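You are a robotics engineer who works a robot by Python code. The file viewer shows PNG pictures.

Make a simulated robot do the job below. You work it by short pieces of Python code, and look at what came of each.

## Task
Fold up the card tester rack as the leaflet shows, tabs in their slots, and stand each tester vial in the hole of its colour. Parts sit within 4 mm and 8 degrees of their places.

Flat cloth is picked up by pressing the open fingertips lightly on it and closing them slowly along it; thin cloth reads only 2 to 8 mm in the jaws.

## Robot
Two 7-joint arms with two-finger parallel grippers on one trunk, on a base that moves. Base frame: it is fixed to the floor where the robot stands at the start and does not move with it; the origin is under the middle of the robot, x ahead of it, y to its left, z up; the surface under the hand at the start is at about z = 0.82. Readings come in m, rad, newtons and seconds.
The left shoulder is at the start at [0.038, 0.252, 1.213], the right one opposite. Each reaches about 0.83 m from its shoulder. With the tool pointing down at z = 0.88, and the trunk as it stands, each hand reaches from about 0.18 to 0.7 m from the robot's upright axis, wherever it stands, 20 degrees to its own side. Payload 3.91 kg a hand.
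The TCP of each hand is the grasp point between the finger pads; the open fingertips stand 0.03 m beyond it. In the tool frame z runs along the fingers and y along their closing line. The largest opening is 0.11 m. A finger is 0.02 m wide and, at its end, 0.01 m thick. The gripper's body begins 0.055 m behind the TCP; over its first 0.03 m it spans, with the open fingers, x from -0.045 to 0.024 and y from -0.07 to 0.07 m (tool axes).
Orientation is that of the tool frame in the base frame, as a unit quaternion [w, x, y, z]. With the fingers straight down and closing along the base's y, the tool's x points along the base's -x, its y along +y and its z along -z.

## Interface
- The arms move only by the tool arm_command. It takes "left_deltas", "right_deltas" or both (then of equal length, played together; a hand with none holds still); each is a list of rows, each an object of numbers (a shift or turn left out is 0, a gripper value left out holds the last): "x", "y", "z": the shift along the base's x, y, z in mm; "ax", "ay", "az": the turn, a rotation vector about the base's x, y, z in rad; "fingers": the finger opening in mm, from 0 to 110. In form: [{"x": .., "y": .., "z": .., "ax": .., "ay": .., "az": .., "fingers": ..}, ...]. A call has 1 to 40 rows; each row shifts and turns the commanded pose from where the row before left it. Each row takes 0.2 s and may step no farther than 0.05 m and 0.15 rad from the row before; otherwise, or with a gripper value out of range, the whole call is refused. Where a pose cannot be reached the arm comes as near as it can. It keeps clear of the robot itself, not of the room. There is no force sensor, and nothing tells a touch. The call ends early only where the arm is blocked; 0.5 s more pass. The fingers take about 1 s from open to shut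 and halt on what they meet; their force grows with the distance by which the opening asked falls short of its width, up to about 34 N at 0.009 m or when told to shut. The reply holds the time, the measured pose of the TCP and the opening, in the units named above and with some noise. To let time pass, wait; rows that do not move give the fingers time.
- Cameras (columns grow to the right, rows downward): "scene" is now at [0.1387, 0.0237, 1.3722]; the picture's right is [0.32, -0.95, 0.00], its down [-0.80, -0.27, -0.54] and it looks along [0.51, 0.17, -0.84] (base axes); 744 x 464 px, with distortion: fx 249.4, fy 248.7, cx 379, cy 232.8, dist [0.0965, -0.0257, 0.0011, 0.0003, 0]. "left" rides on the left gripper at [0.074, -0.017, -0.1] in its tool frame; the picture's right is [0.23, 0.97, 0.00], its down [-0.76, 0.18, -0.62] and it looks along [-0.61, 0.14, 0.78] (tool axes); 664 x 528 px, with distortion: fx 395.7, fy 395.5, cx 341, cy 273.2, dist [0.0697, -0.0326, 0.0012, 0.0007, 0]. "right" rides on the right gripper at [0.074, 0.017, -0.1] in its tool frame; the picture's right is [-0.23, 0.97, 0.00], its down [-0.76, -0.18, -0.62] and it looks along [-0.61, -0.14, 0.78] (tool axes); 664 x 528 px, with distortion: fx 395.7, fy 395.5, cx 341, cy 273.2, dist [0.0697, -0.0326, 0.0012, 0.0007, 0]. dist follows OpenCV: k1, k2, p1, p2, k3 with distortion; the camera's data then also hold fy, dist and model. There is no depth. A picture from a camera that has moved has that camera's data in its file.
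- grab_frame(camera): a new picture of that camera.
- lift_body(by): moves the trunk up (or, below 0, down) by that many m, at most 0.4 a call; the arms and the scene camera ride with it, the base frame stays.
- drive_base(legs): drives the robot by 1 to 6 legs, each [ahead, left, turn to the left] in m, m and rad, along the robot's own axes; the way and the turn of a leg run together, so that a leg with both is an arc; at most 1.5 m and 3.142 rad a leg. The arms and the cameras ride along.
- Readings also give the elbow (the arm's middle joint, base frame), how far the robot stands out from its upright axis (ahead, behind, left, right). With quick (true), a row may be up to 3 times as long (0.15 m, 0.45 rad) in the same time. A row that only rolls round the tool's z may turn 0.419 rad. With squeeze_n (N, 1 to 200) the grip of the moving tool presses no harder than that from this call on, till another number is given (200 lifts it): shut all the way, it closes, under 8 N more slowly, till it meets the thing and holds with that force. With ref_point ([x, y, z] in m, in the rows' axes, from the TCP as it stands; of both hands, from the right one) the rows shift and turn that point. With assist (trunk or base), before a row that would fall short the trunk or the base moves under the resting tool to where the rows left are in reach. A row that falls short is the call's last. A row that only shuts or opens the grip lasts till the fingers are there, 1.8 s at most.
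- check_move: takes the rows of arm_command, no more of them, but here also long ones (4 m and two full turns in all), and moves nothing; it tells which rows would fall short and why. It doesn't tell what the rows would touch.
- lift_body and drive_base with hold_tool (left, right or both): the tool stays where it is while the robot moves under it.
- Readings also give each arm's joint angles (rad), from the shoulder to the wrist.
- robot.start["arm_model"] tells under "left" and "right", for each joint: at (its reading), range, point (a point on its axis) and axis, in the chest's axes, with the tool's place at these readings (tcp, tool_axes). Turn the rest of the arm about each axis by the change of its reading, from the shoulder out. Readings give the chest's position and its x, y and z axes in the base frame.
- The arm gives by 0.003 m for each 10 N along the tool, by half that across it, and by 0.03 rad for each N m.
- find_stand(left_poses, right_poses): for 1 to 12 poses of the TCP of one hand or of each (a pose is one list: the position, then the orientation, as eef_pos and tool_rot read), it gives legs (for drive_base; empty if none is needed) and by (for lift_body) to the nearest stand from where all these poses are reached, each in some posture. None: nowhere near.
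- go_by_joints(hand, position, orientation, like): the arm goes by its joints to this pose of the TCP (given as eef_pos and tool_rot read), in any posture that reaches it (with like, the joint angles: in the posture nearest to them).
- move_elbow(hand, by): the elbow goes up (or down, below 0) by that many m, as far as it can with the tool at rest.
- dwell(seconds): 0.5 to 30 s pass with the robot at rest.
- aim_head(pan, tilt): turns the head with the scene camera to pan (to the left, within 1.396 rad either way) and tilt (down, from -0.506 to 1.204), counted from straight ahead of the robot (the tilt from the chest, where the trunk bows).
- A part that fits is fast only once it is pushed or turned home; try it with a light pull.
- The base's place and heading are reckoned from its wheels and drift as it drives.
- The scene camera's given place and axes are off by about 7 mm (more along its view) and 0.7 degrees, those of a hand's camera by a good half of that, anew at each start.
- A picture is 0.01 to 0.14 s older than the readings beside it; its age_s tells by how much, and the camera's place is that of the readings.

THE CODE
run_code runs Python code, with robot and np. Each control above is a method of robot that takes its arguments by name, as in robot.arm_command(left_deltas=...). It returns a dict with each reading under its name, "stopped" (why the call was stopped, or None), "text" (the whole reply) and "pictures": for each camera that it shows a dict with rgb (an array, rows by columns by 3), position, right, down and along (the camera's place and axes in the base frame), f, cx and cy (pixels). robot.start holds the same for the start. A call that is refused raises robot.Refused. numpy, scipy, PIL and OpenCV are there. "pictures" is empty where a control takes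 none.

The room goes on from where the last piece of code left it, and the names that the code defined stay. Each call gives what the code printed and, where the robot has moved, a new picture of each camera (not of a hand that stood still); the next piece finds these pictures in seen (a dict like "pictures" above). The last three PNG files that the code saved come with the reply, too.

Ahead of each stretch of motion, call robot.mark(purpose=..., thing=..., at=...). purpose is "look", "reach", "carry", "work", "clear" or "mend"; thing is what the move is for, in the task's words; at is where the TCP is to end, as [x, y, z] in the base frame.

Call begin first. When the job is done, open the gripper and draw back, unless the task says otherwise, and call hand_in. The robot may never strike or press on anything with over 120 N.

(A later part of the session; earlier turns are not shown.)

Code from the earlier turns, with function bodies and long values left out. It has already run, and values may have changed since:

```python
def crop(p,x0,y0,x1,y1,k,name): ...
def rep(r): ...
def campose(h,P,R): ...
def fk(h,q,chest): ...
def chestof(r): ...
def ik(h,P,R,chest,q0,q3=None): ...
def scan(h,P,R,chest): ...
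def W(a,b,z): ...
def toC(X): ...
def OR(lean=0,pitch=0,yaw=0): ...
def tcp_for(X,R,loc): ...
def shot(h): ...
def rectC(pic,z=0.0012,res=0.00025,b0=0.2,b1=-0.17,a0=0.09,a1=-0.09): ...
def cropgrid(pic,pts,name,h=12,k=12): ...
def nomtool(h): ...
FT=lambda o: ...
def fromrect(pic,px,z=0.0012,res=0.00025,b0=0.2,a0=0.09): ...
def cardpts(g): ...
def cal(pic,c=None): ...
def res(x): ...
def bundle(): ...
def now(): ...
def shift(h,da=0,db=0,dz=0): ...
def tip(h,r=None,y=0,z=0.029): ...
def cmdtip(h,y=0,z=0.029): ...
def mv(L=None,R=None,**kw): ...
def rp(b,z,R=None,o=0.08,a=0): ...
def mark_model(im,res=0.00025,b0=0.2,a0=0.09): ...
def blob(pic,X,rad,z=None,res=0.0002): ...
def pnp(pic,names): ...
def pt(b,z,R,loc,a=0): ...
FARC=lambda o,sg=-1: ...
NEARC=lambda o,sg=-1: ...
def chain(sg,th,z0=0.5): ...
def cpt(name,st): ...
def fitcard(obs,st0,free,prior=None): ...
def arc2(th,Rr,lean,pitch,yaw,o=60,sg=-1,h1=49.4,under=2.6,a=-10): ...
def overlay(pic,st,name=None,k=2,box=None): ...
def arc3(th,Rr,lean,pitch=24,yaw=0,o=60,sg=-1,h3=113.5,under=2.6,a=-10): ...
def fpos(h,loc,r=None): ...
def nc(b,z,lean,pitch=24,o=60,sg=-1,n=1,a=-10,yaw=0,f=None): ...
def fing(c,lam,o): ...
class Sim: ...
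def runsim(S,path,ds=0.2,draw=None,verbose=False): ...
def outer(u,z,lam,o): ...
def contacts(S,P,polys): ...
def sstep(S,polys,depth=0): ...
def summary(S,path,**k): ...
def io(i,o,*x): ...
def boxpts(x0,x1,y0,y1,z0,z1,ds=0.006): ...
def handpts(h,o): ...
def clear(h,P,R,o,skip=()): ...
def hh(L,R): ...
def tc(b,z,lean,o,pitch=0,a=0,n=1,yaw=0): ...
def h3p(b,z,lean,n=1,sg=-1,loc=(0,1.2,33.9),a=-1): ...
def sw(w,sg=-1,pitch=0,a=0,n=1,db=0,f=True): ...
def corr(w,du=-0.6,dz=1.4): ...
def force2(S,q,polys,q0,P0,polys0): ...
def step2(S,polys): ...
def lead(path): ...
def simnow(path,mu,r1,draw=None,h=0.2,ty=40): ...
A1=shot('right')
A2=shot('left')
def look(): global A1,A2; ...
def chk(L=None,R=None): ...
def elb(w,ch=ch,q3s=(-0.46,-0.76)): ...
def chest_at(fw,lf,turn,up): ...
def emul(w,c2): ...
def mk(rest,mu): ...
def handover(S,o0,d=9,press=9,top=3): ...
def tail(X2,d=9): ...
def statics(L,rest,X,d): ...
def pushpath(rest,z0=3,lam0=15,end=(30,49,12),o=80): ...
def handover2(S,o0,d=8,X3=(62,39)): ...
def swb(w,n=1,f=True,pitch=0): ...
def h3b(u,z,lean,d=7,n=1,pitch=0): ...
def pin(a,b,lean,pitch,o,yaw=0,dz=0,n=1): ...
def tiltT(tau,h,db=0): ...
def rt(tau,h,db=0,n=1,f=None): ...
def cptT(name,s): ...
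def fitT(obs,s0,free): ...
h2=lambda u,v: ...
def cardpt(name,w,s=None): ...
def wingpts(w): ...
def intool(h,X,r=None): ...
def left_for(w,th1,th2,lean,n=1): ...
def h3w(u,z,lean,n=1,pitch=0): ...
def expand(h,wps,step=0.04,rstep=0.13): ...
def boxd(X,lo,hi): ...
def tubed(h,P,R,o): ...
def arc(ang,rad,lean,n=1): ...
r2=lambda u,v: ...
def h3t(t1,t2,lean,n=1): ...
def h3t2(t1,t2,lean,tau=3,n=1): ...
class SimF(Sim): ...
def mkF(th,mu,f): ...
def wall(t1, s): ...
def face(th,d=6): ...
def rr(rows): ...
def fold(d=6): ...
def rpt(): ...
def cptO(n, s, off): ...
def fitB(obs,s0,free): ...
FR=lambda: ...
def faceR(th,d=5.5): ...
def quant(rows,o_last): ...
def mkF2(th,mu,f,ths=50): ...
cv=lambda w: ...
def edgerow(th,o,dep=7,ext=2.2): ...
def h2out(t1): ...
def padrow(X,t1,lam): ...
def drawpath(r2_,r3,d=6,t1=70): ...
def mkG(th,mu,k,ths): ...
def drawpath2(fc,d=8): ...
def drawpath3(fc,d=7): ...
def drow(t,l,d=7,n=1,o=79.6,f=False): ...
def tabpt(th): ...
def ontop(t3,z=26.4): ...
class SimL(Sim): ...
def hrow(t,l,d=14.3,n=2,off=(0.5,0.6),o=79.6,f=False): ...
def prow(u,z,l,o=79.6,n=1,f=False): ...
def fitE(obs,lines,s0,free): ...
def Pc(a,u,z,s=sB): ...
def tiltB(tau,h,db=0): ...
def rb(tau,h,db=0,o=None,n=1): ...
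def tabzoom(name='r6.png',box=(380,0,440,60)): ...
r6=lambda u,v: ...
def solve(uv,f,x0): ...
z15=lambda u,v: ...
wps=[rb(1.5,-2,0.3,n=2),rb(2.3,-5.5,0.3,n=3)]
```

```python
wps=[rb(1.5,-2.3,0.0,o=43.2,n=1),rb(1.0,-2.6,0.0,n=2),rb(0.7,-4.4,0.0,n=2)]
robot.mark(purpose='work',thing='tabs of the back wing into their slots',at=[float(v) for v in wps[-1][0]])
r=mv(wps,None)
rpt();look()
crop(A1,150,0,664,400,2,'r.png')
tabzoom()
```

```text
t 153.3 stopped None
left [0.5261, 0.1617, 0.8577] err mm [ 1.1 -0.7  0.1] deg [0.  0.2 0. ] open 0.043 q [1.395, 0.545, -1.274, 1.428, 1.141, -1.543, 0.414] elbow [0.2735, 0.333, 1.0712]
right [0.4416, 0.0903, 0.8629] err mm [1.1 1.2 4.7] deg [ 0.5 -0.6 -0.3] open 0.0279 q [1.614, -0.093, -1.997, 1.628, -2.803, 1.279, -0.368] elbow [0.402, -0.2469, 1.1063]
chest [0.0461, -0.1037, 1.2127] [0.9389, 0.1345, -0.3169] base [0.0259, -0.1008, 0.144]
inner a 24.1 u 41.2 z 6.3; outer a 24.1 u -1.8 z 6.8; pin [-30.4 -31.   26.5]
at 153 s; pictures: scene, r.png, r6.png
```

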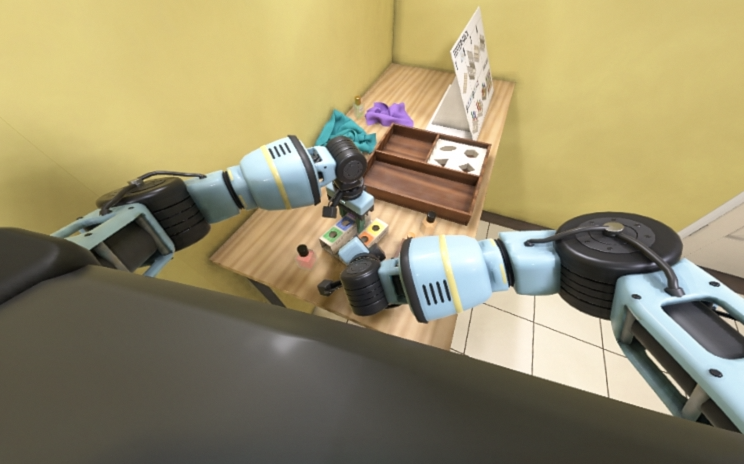

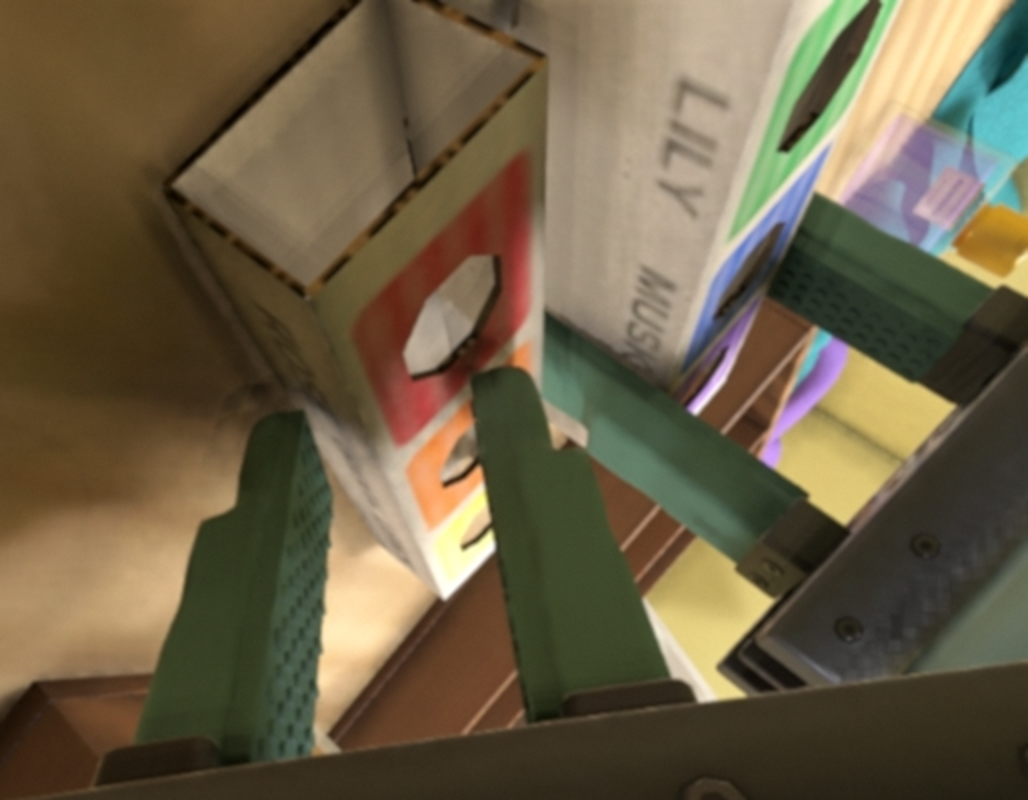

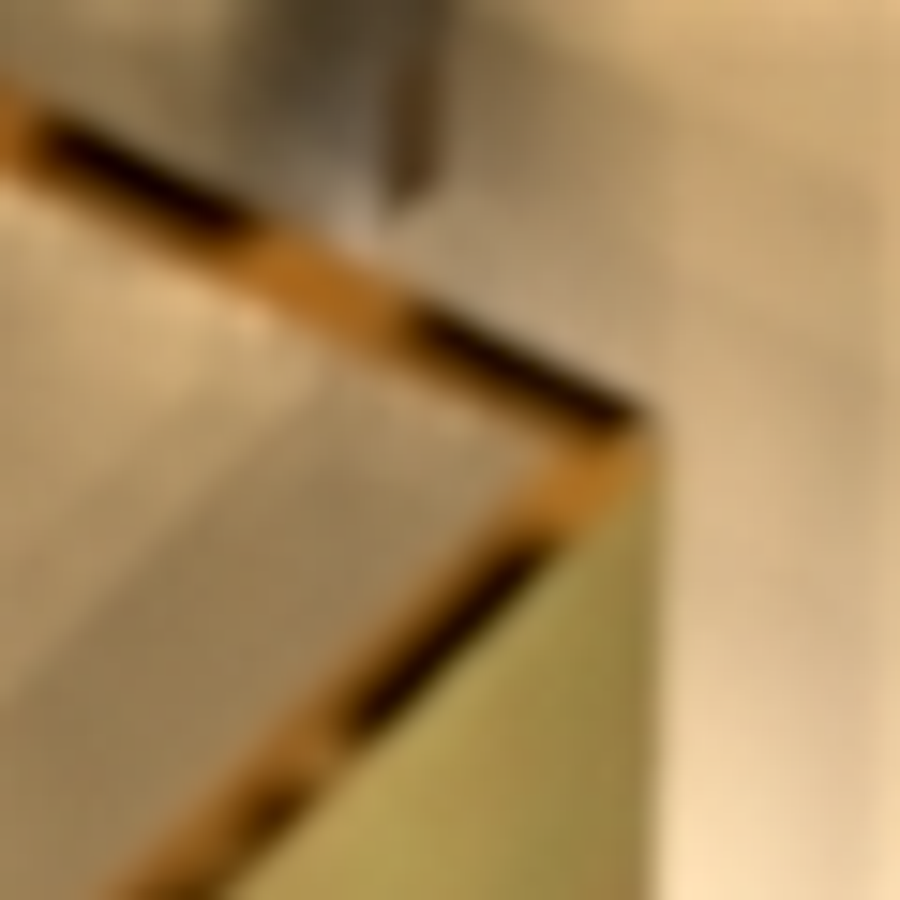

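```python
wps=[rb(0.5,-5.8,1.6,n=3)]
robot.mark(purpose='work',thing='tabs of the back wing into their slots',at=[float(v) for v in wps[-1][0]])
r=mv(wps,None)
rpt();look()
tabzoom()
```

```text
t 154.1 stopped None
left [0.5253, 0.1634, 0.8561] err mm [-0.2 -0.7 -0.2] deg [0.2 0.2 0. ] open 0.0436 q [1.393, 0.546, -1.274, 1.428, 1.14, -1.539, 0.41] elbow [0.2724, 0.3325, 1.0701]
right [0.4416, 0.0903, 0.8629] err mm [1.1 1.2 4.7] deg [ 0.5 -0.6 -0.3] open 0.0279 q [1.614, -0.093, -1.997, 1.628, -2.803, 1.279, -0.368] elbow [0.4026, -0.249, 1.1043]
chest [0.0462, -0.1038, 1.2127] [0.9389, 0.1345, -0.3169] base [0.0259, -0.1009, 0.144]
inner a 22.9 u 40.0 z 4.7; outer a 22.9 u -3.6 z 5.3; pin [-30.4 -31.   26.5]
at 154 s; pictures: scene, r6.png
```

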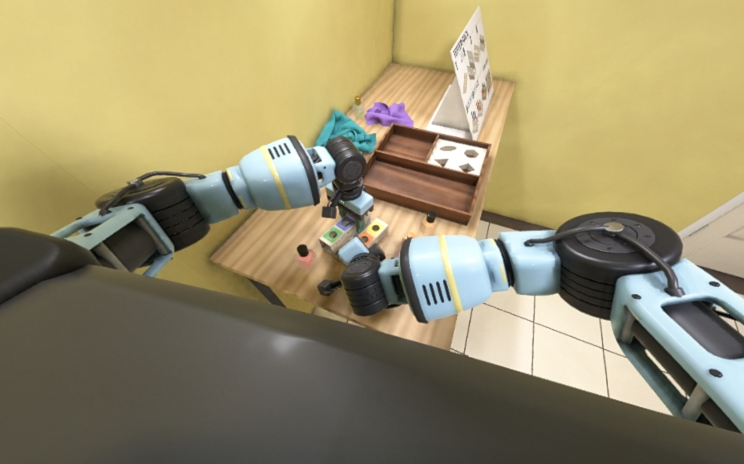

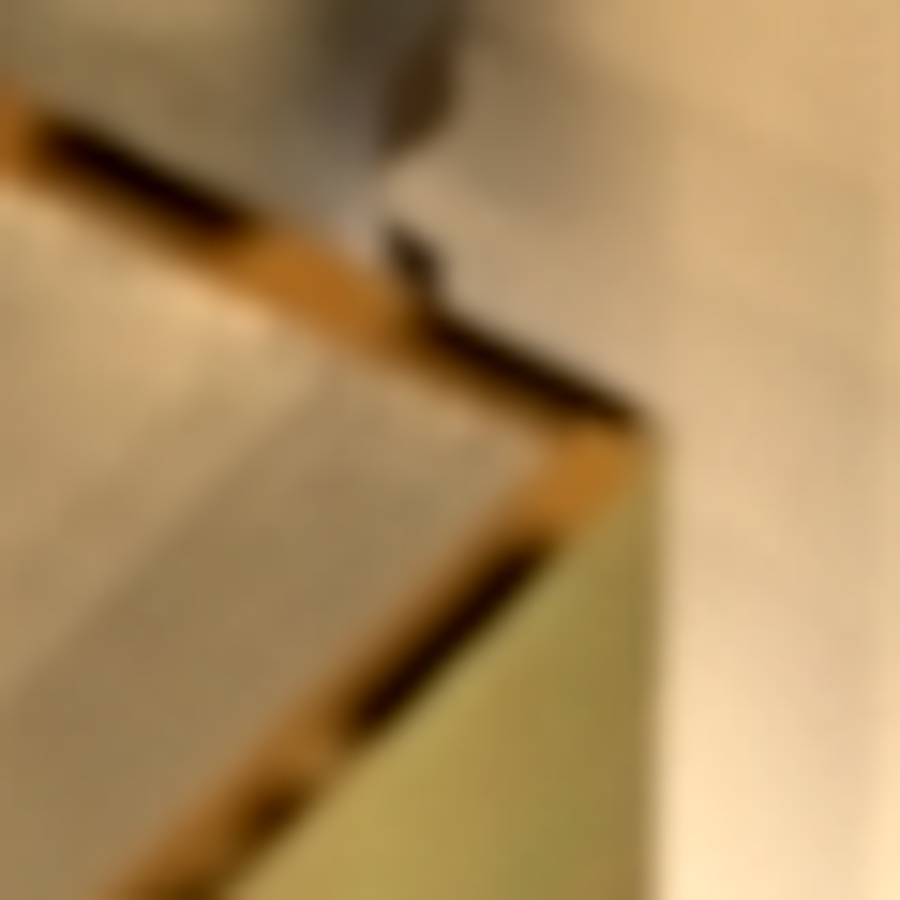

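```python
wps=[rb(0.8,-6.4,0.9,o=38.5,n=1),rb(2,-7.3,0.7,n=2),rb(2.6,-8,0.7,o=34,n=1),rb(3.8,-9.3,0.7,n=2)]
robot.mark(purpose='work',thing='tabs of the back wing into their slots',at=[float(v) for v in wps[-1][0]])
r=mv(wps,None)
rpt();look()
crop(A2,0,0,664,528,2,'l.png')
crop(A1,150,0,664,400,2,'r.png')
tabzoom()
```

```text
t 155.5 stopped None
left [0.5251, 0.1627, 0.8556] err mm [0.5 1.8 4.1] deg [-1.3  0.7  0.2] open 0.0415 q [1.395, 0.538, -1.285, 1.431, 1.114, -1.55, 0.431] elbow [0.2764, 0.3291, 1.0714]
right [0.4417, 0.0904, 0.8628] err mm [1.2 1.3 4.6] deg [ 0.6 -0.5 -0.4] open 0.0279 q [1.614, -0.093, -1.997, 1.627, -2.805, 1.279, -0.367] elbow [0.4026, -0.249, 1.1043]
chest [0.0448, -0.1033, 1.2138] [0.9391, 0.1346, -0.3161] base [0.0259, -0.1008, 0.146]
inner a 22.9 u 38.8 z 3.7; outer a 22.8 u -2.6 z 5.4; pin [-30.3 -30.9  26.4]
at 156 s; pictures: scene, l.png, r.png, r6.png
```

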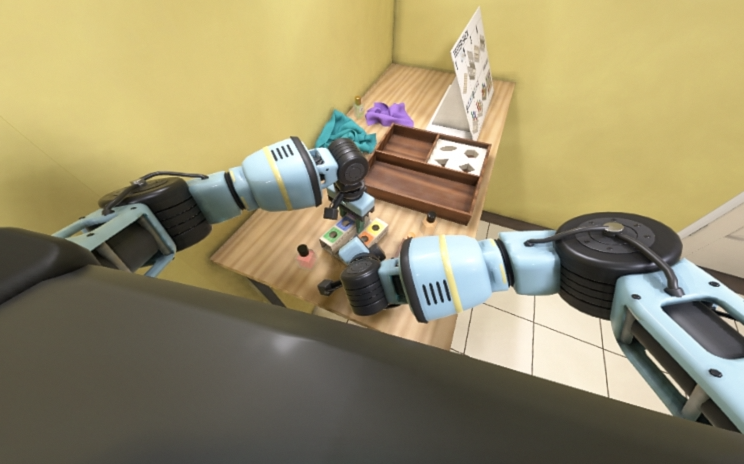

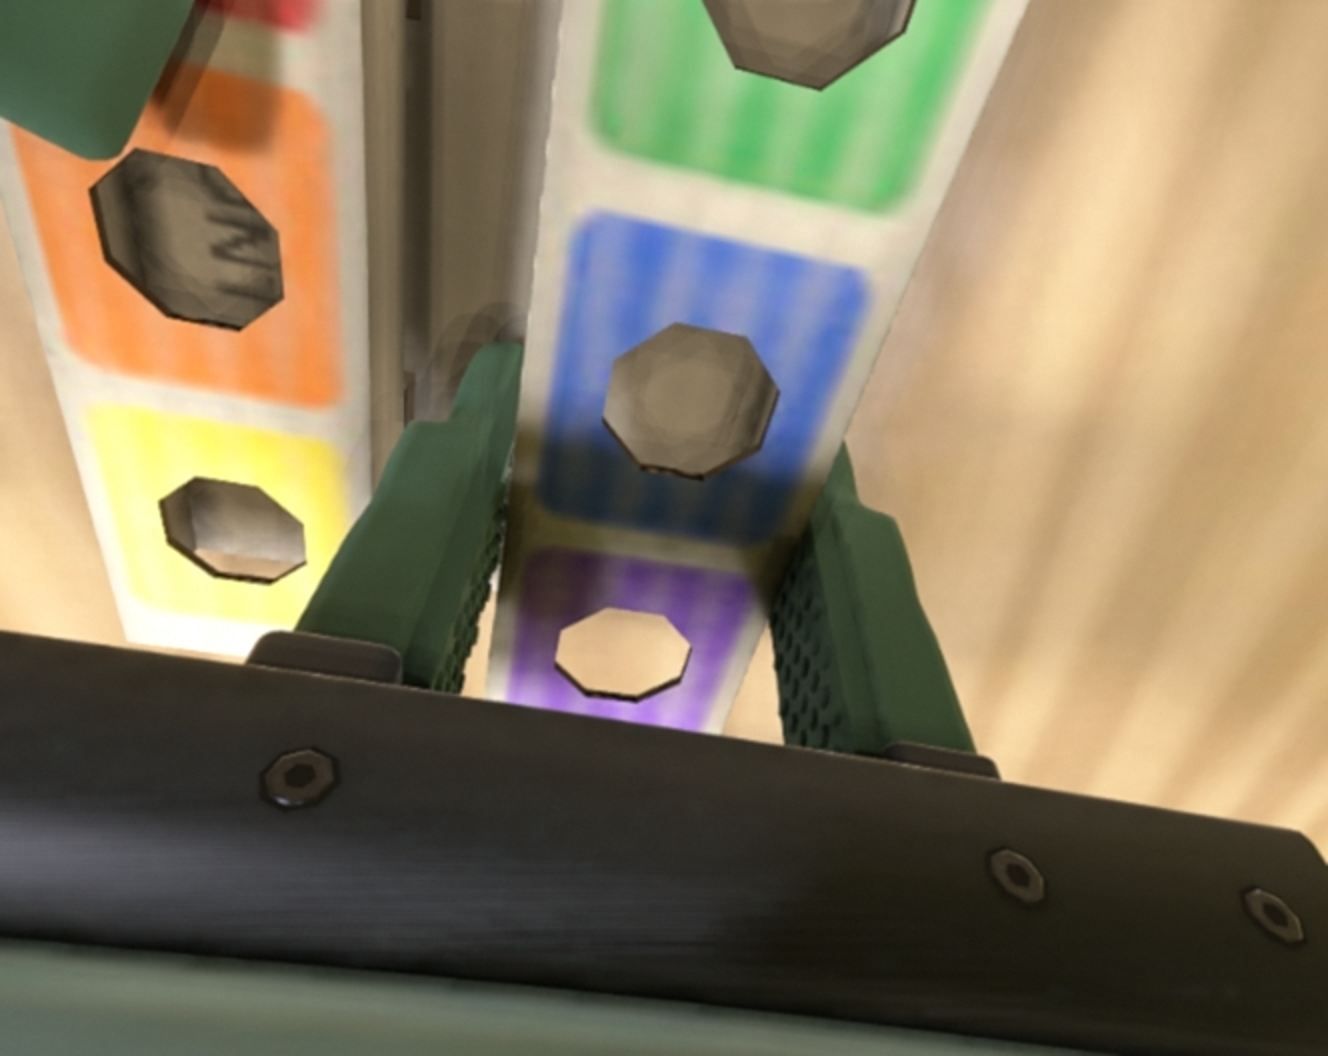

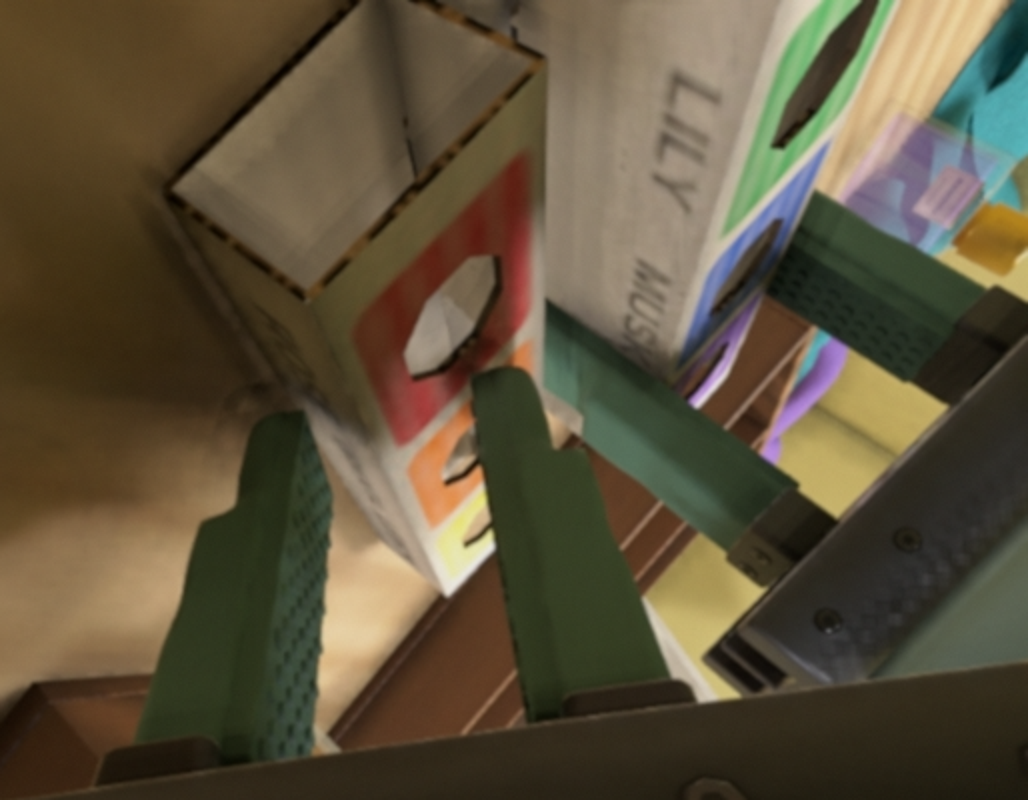

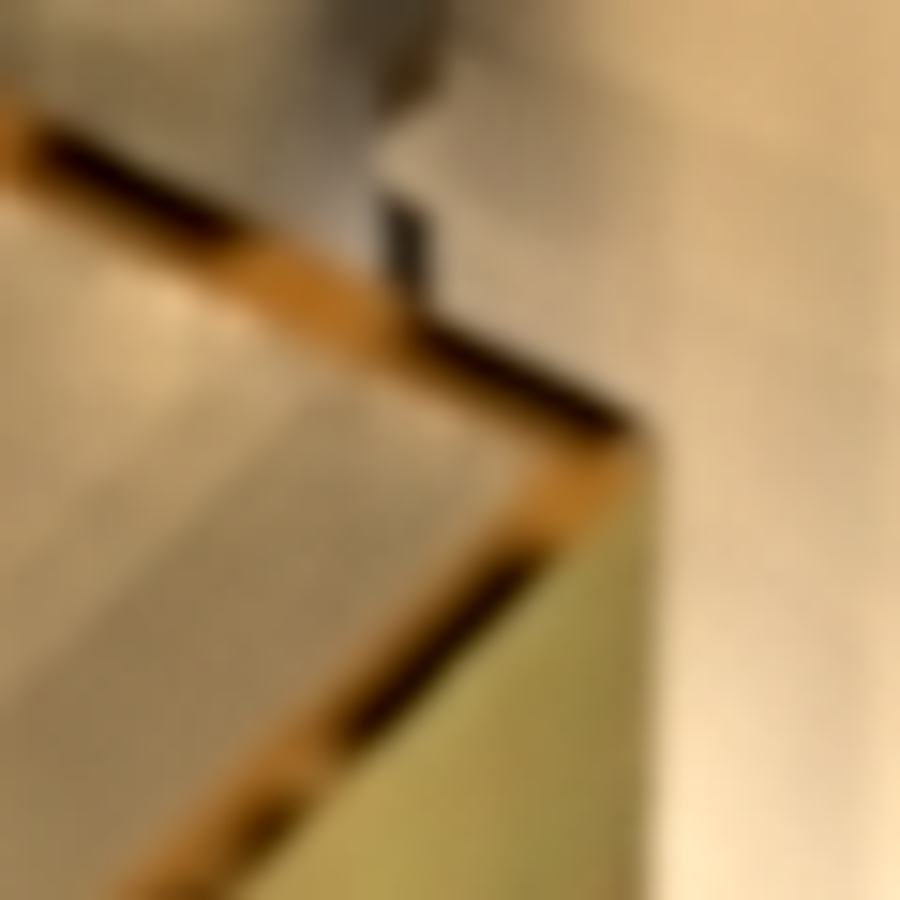

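```python
wps=[rb(2.7,-6.2,1.0,n=2),rb(2.4,-5.4,1.0,o=47,n=1),rb(2.0,-4.4,1.0,n=2)]
robot.mark(purpose='work',thing='check the tabs of the back wing',at=[float(v) for v in wps[-1][0]])
r=mv(wps,None)
rpt();look()
crop(A2,0,0,664,528,2,'l.png')
crop(A1,150,0,664,400,2,'r.png')
tabzoom()
```

```text
t 157.0 stopped None
left [0.5249, 0.1623, 0.8573] err mm [-0.1 -0.2  0.1] deg [0.4 0.1 0.2] open 0.0474 q [1.396, 0.541, -1.281, 1.442, 1.115, -1.555, 0.435] elbow [0.2734, 0.3316, 1.0701]
right [0.4417, 0.0904, 0.8629] err mm [1.2 1.3 4.7] deg [ 0.5 -0.6 -0.3] open 0.0278 q [1.614, -0.093, -1.995, 1.628, -2.803, 1.279, -0.368] elbow [0.401, -0.2467, 1.1041]
chest [0.0449, -0.1038, 1.2133] [0.9389, 0.1345, -0.317] base [0.0259, -0.1009, 0.144]
inner a 22.9 u 42.2 z 5.2; outer a 22.7 u -5.2 z 7.2; pin [-30.3 -30.9  26.5]
at 157 s; pictures: scene, left, l.png, r.png, r6.png
```

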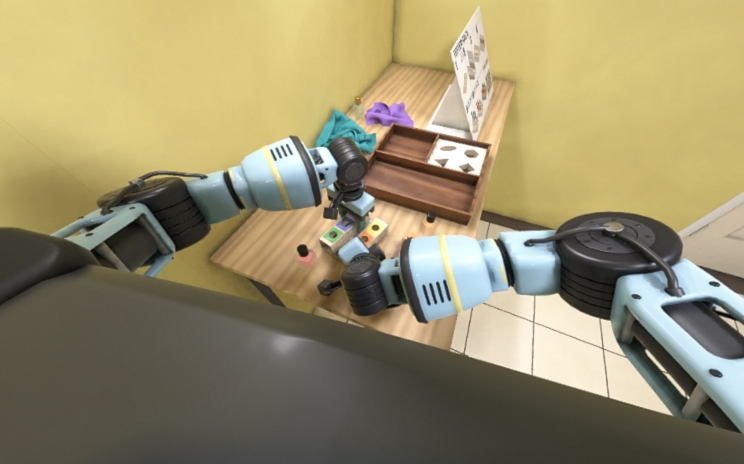

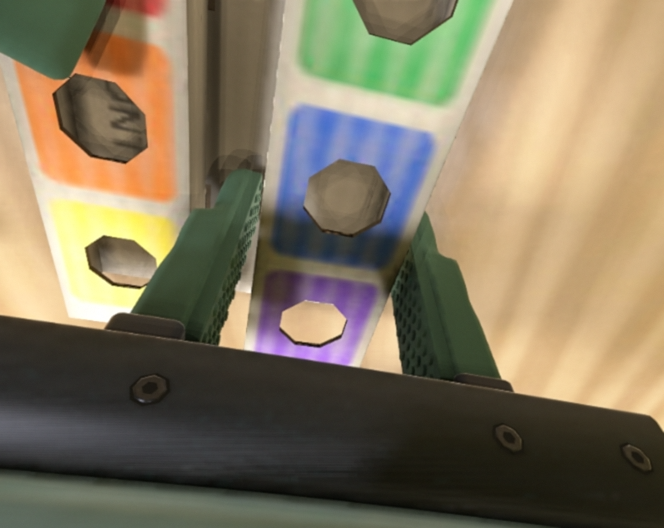

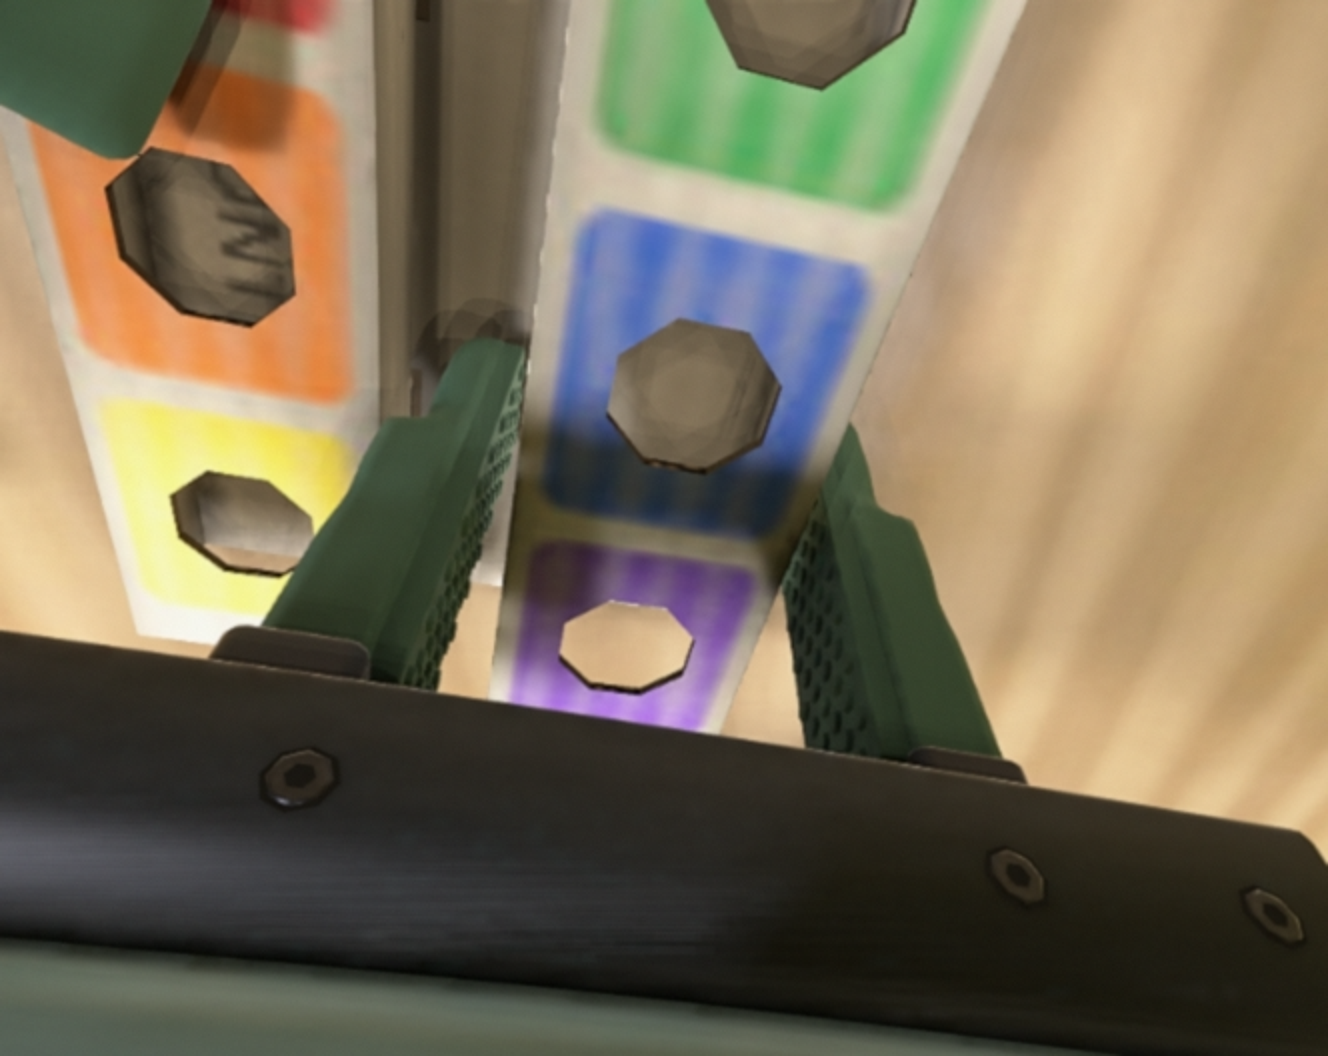

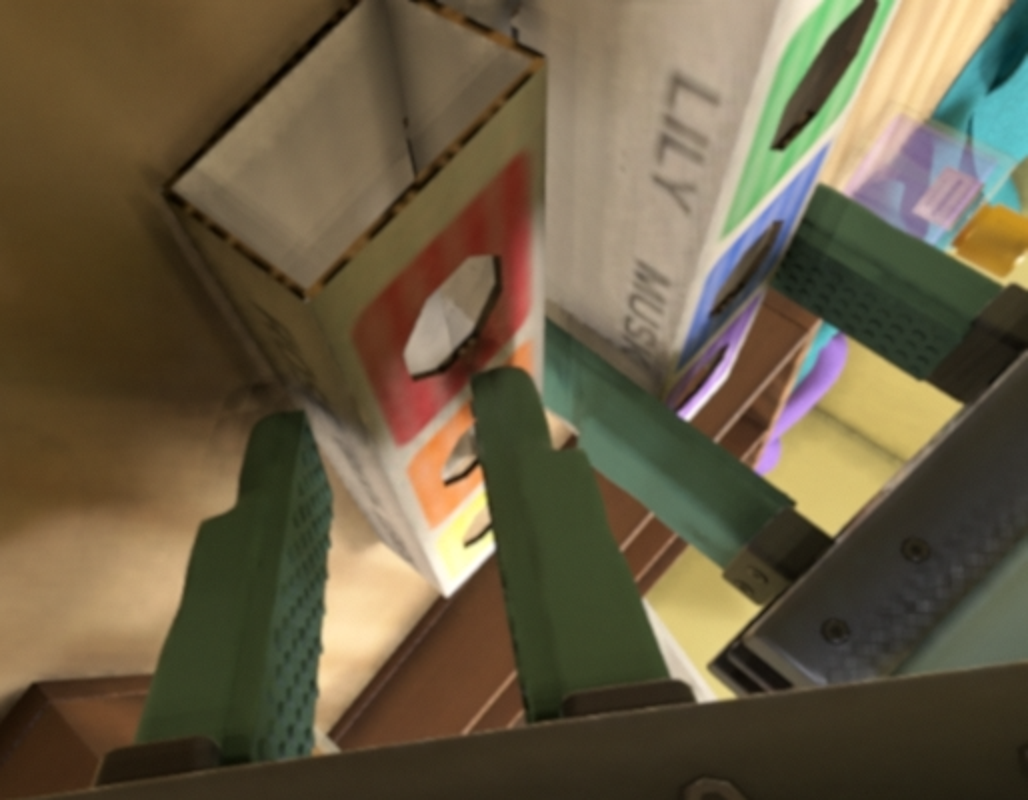

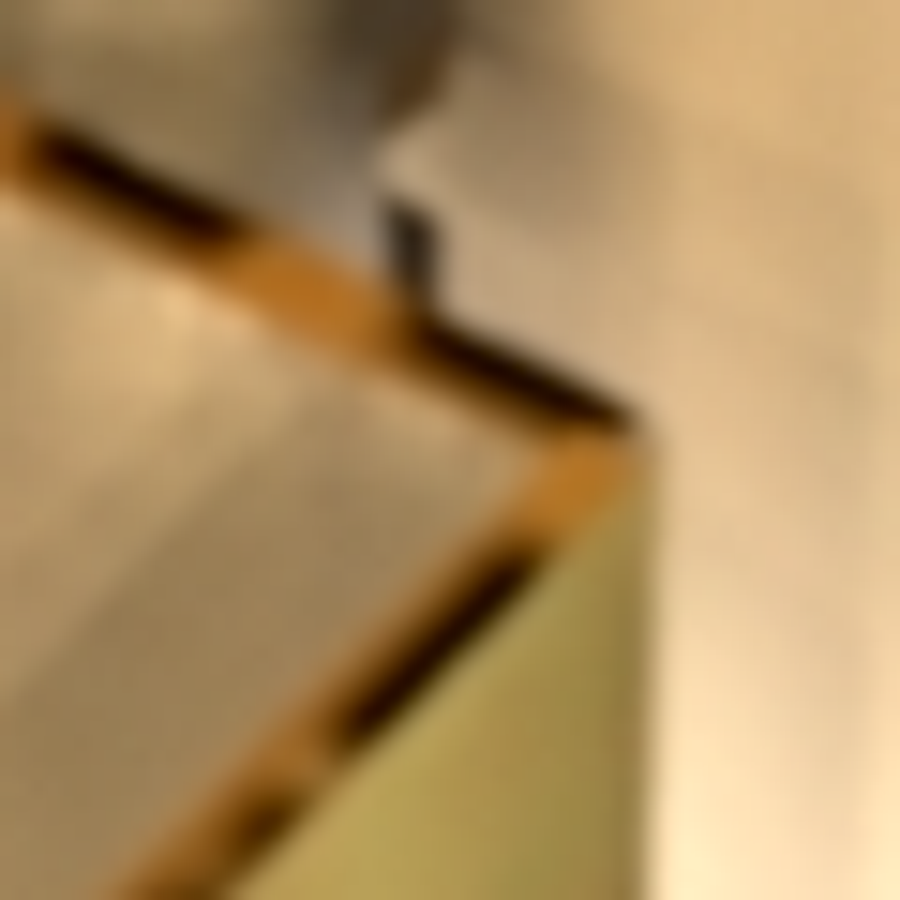

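```python
wps=[rb(2.2,-4.4,1.3,n=1),rb(2.2,-4.4,1.3,o=37,n=1),rb(2.2,-4.4,1.3,n=1),rb(-0.6,-4.3,1.2,n=3)]
robot.mark(purpose='work',thing='light pull on the tabs of the back wing',at=[float(v) for v in wps[-1][0]])
r=mv(wps,None,squeeze_n=3)
rpt();look()
crop(A2,0,0,664,528,2,'l.png')
crop(A1,150,0,664,400,2,'r.png')
tabzoom()
```

```text
t 159.0 stopped None
left [0.5272, 0.1633, 0.858] err mm [ 1.6 -1.2 -0.2] deg [0.3 0.3 0.2] open 0.0417 q [1.388, 0.55, -1.257, 1.424, 1.154, -1.541, 0.401] elbow [0.2717, 0.3345, 1.0713]
right [0.4416, 0.0904, 0.8629] err mm [1.1 1.3 4.7] deg [ 0.5 -0.6 -0.3] open 0.0278 q [1.614, -0.093, -1.995, 1.63, -2.805, 1.281, -0.367] elbow [0.3994, -0.2512, 1.1039]
chest [0.0451, -0.1037, 1.2133] [0.9388, 0.1345, -0.3172] base [0.0259, -0.1008, 0.146]
inner a 24.8 u 39.2 z 7.0; outer a 24.6 u -2.5 z 6.8; pin [-30.4 -30.9  26.5]
at 159 s; pictures: scene, left, l.png, r.png, r6.png
```

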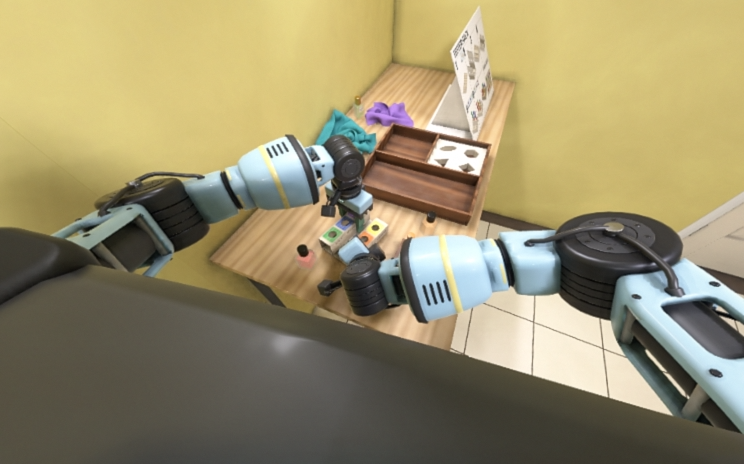

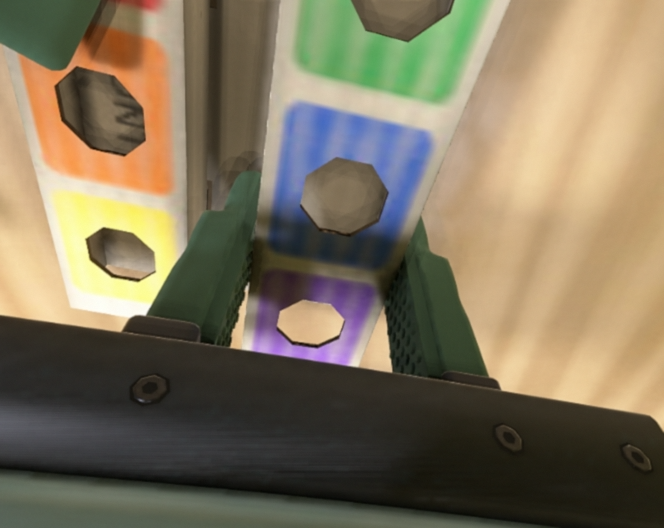

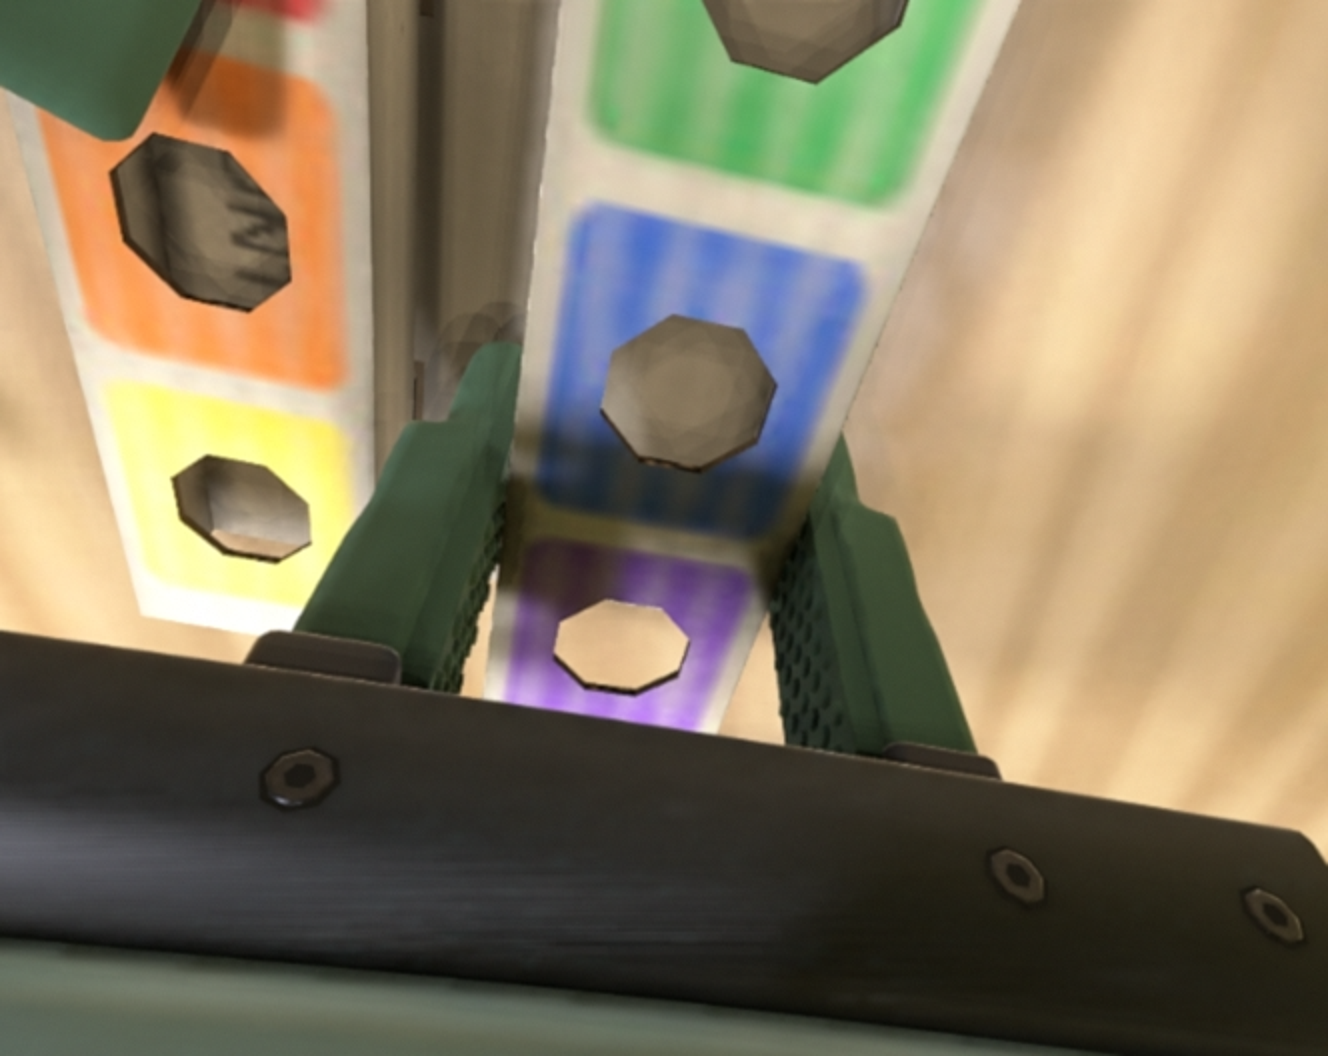

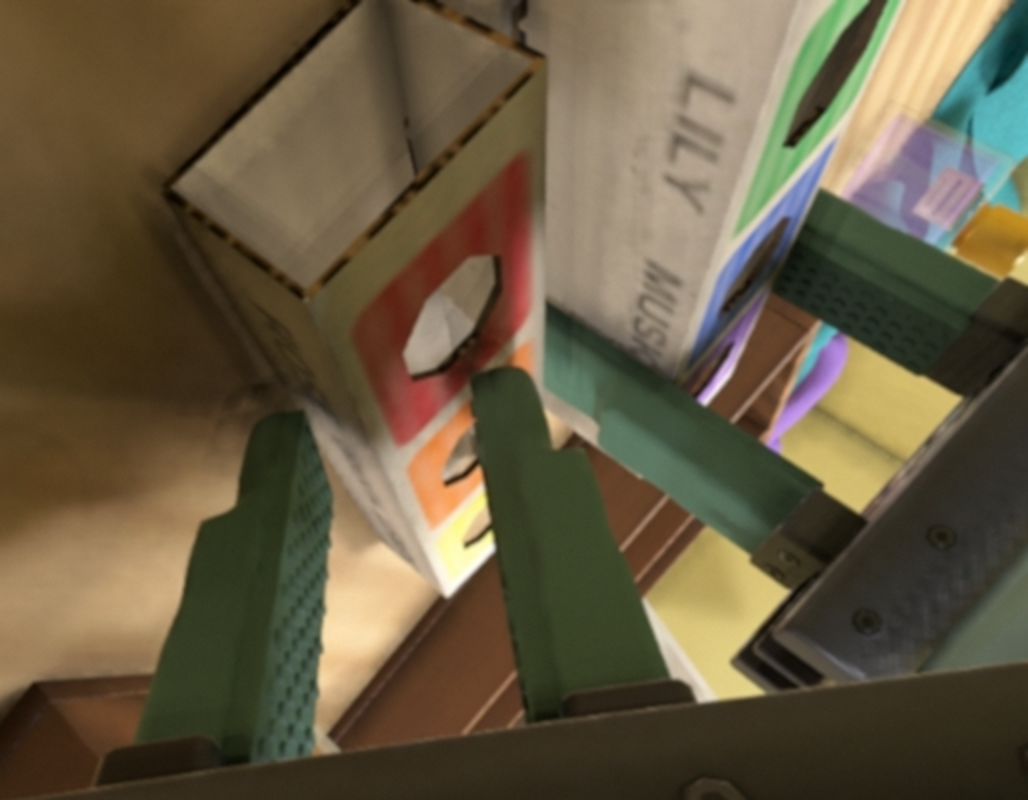

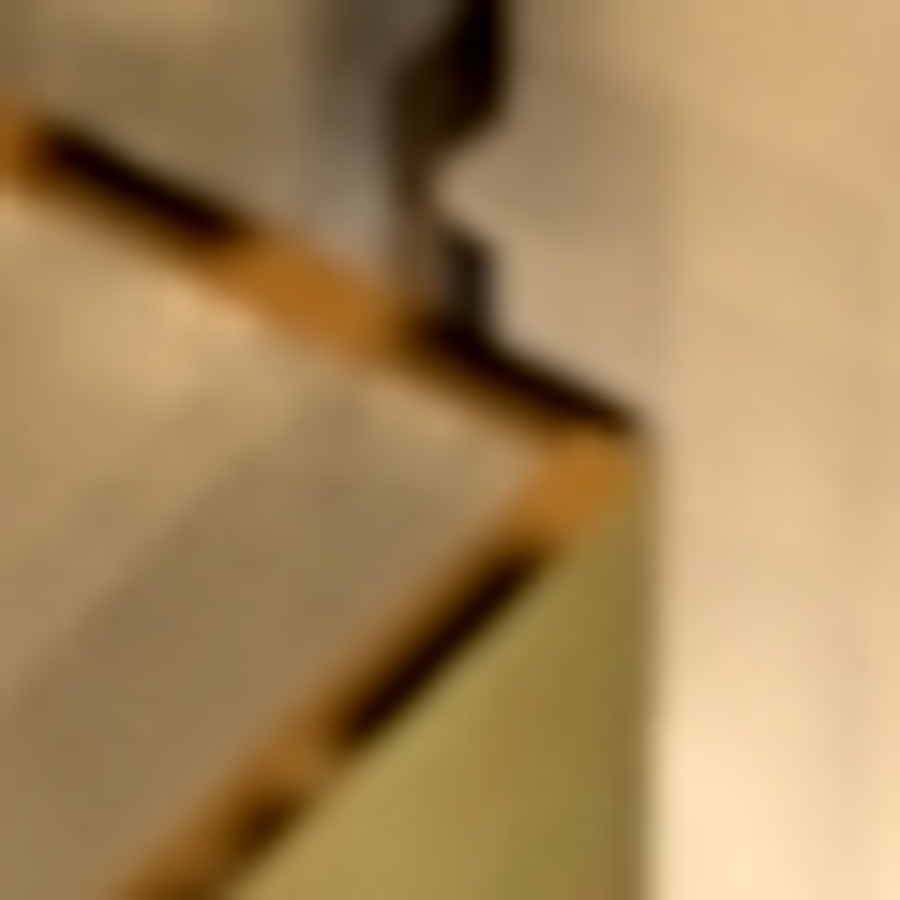

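```python
wps=[rb(-5,-4.4,0.8,n=1),rb(-10,-4.4,0.6,n=2),rb(-10,-4.4,0.6,n=1),rb(-0.6,-4.5,0.8,n=4)]
robot.mark(purpose='work',thing='tabs of the back wing, lifted clear and back over their slots',at=[float(v) for v in wps[-1][0]])
r=mv(wps,None)
rpt();look()
crop(A1,150,0,664,400,2,'r.png')
tabzoom()
```

```text
t 160.8 stopped None
left [0.5272, 0.1634, 0.8583] err mm [ 1.7 -0.7  0.3] deg [-0.2  0.4  0.2] open 0.0418 q [1.382, 0.55, -1.246, 1.422, 1.154, -1.545, 0.396] elbow [0.2697, 0.3338, 1.0684]
right [0.4415, 0.0902, 0.8629] err mm [1.  1.1 4.7] deg [ 0.5 -0.6 -0.3] open 0.0278 q [1.614, -0.093, -1.997, 1.63, -2.805, 1.281, -0.367] elbow [0.3994, -0.2512, 1.1039]
chest [0.0451, -0.1038, 1.2133] [0.9388, 0.1345, -0.317] base [0.0259, -0.1008, 0.144]
inner a 24.8 u 39.4 z 7.5; outer a 24.6 u -2.4 z 6.9; pin [-30.4 -31.1  26.5]
at 161 s; pictures: scene, r.png, r6.png
```

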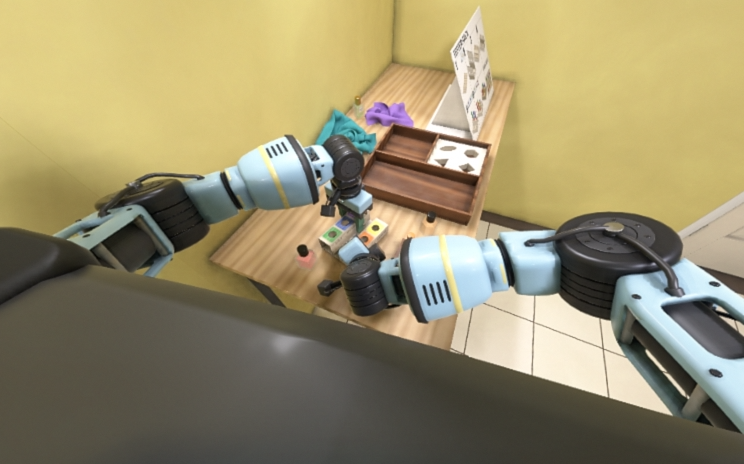

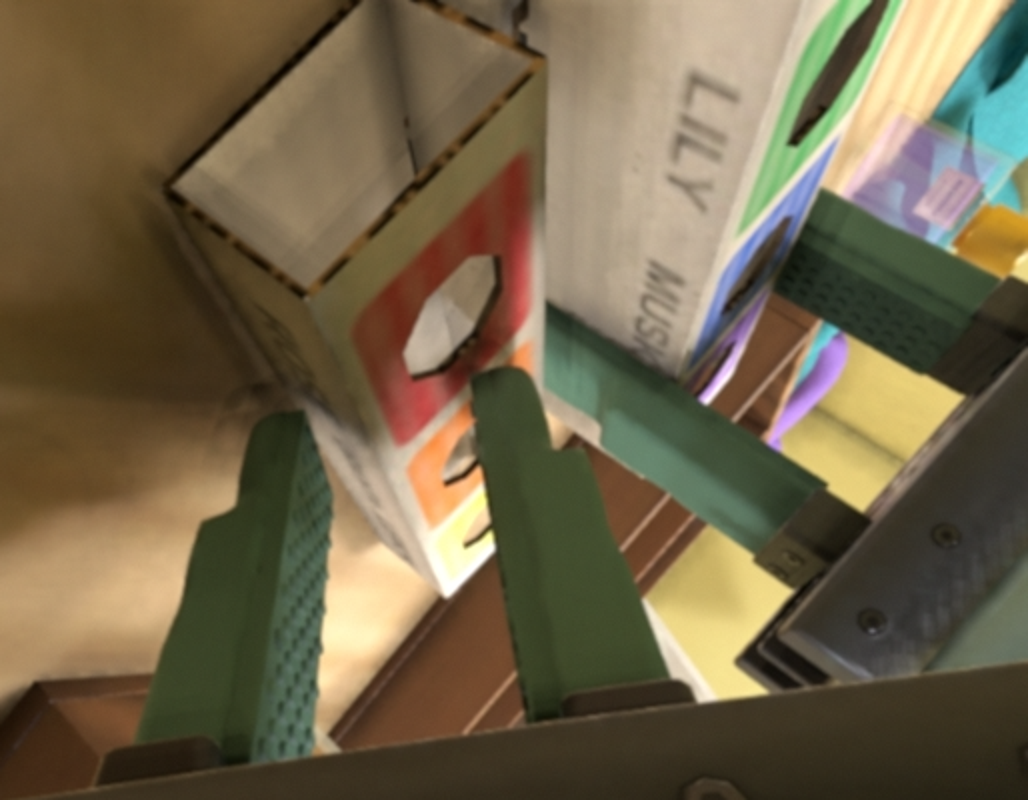

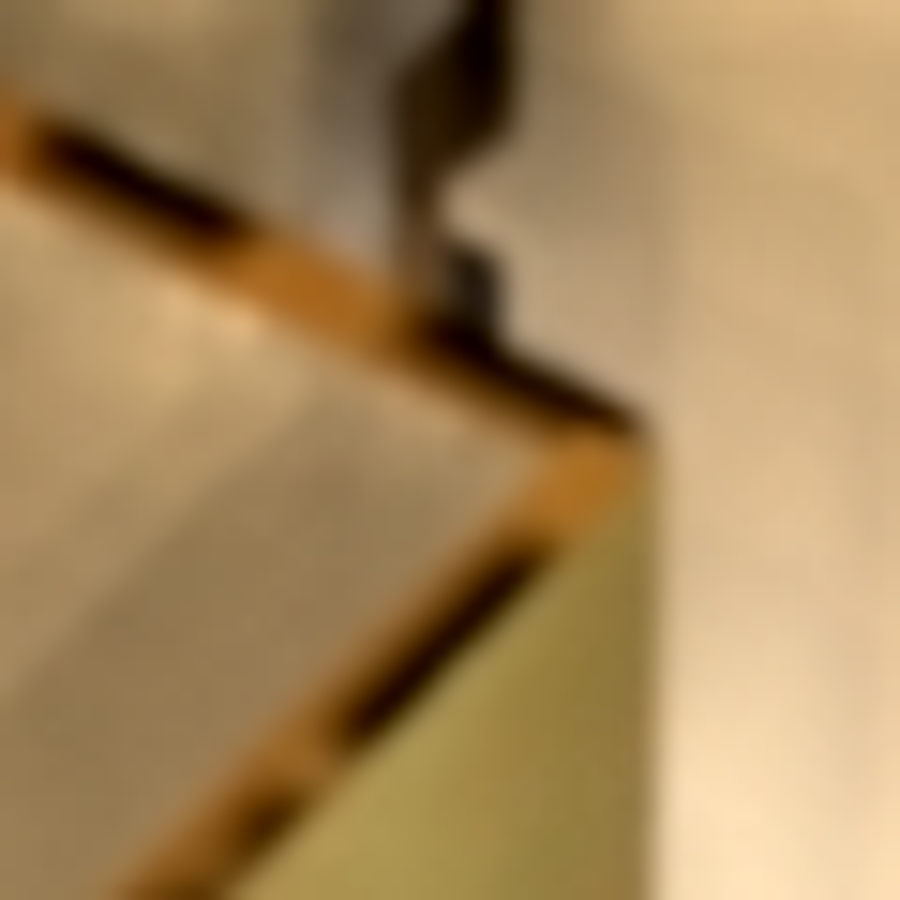

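```python
wps=[rb(0.3,-7.2,0.7,n=3)]
robot.mark(purpose='work',thing='tabs of the back wing into their slots',at=[float(v) for v in wps[-1][0]])
r=mv(wps,None)
rpt();look()
tabzoom()
```

```text
t 161.5 stopped None
left [0.5272, 0.1629, 0.8575] err mm [ 1.9 -0.5  2.5] deg [-0.1  0.3  0.1] open 0.0417 q [1.382, 0.546, -1.253, 1.424, 1.14, -1.546, 0.403] elbow [0.2695, 0.3314, 1.0686]
right [0.4414, 0.0902, 0.8629] err mm [0.9 1.1 4.7] deg [ 0.5 -0.6 -0.3] open 0.0278 q [1.614, -0.093, -1.997, 1.63, -2.803, 1.279, -0.367] elbow [0.4031, -0.2493, 1.1061]
chest [0.0446, -0.1038, 1.2134] [0.939, 0.1345, -0.3166] base [0.0259, -0.1009, 0.144]
inner a 24.9 u 39.4 z 6.4; outer a 24.8 u -2.3 z 6.4; pin [-30.5 -31.1  26.5]
at 162 s; pictures: scene, r6.png
```

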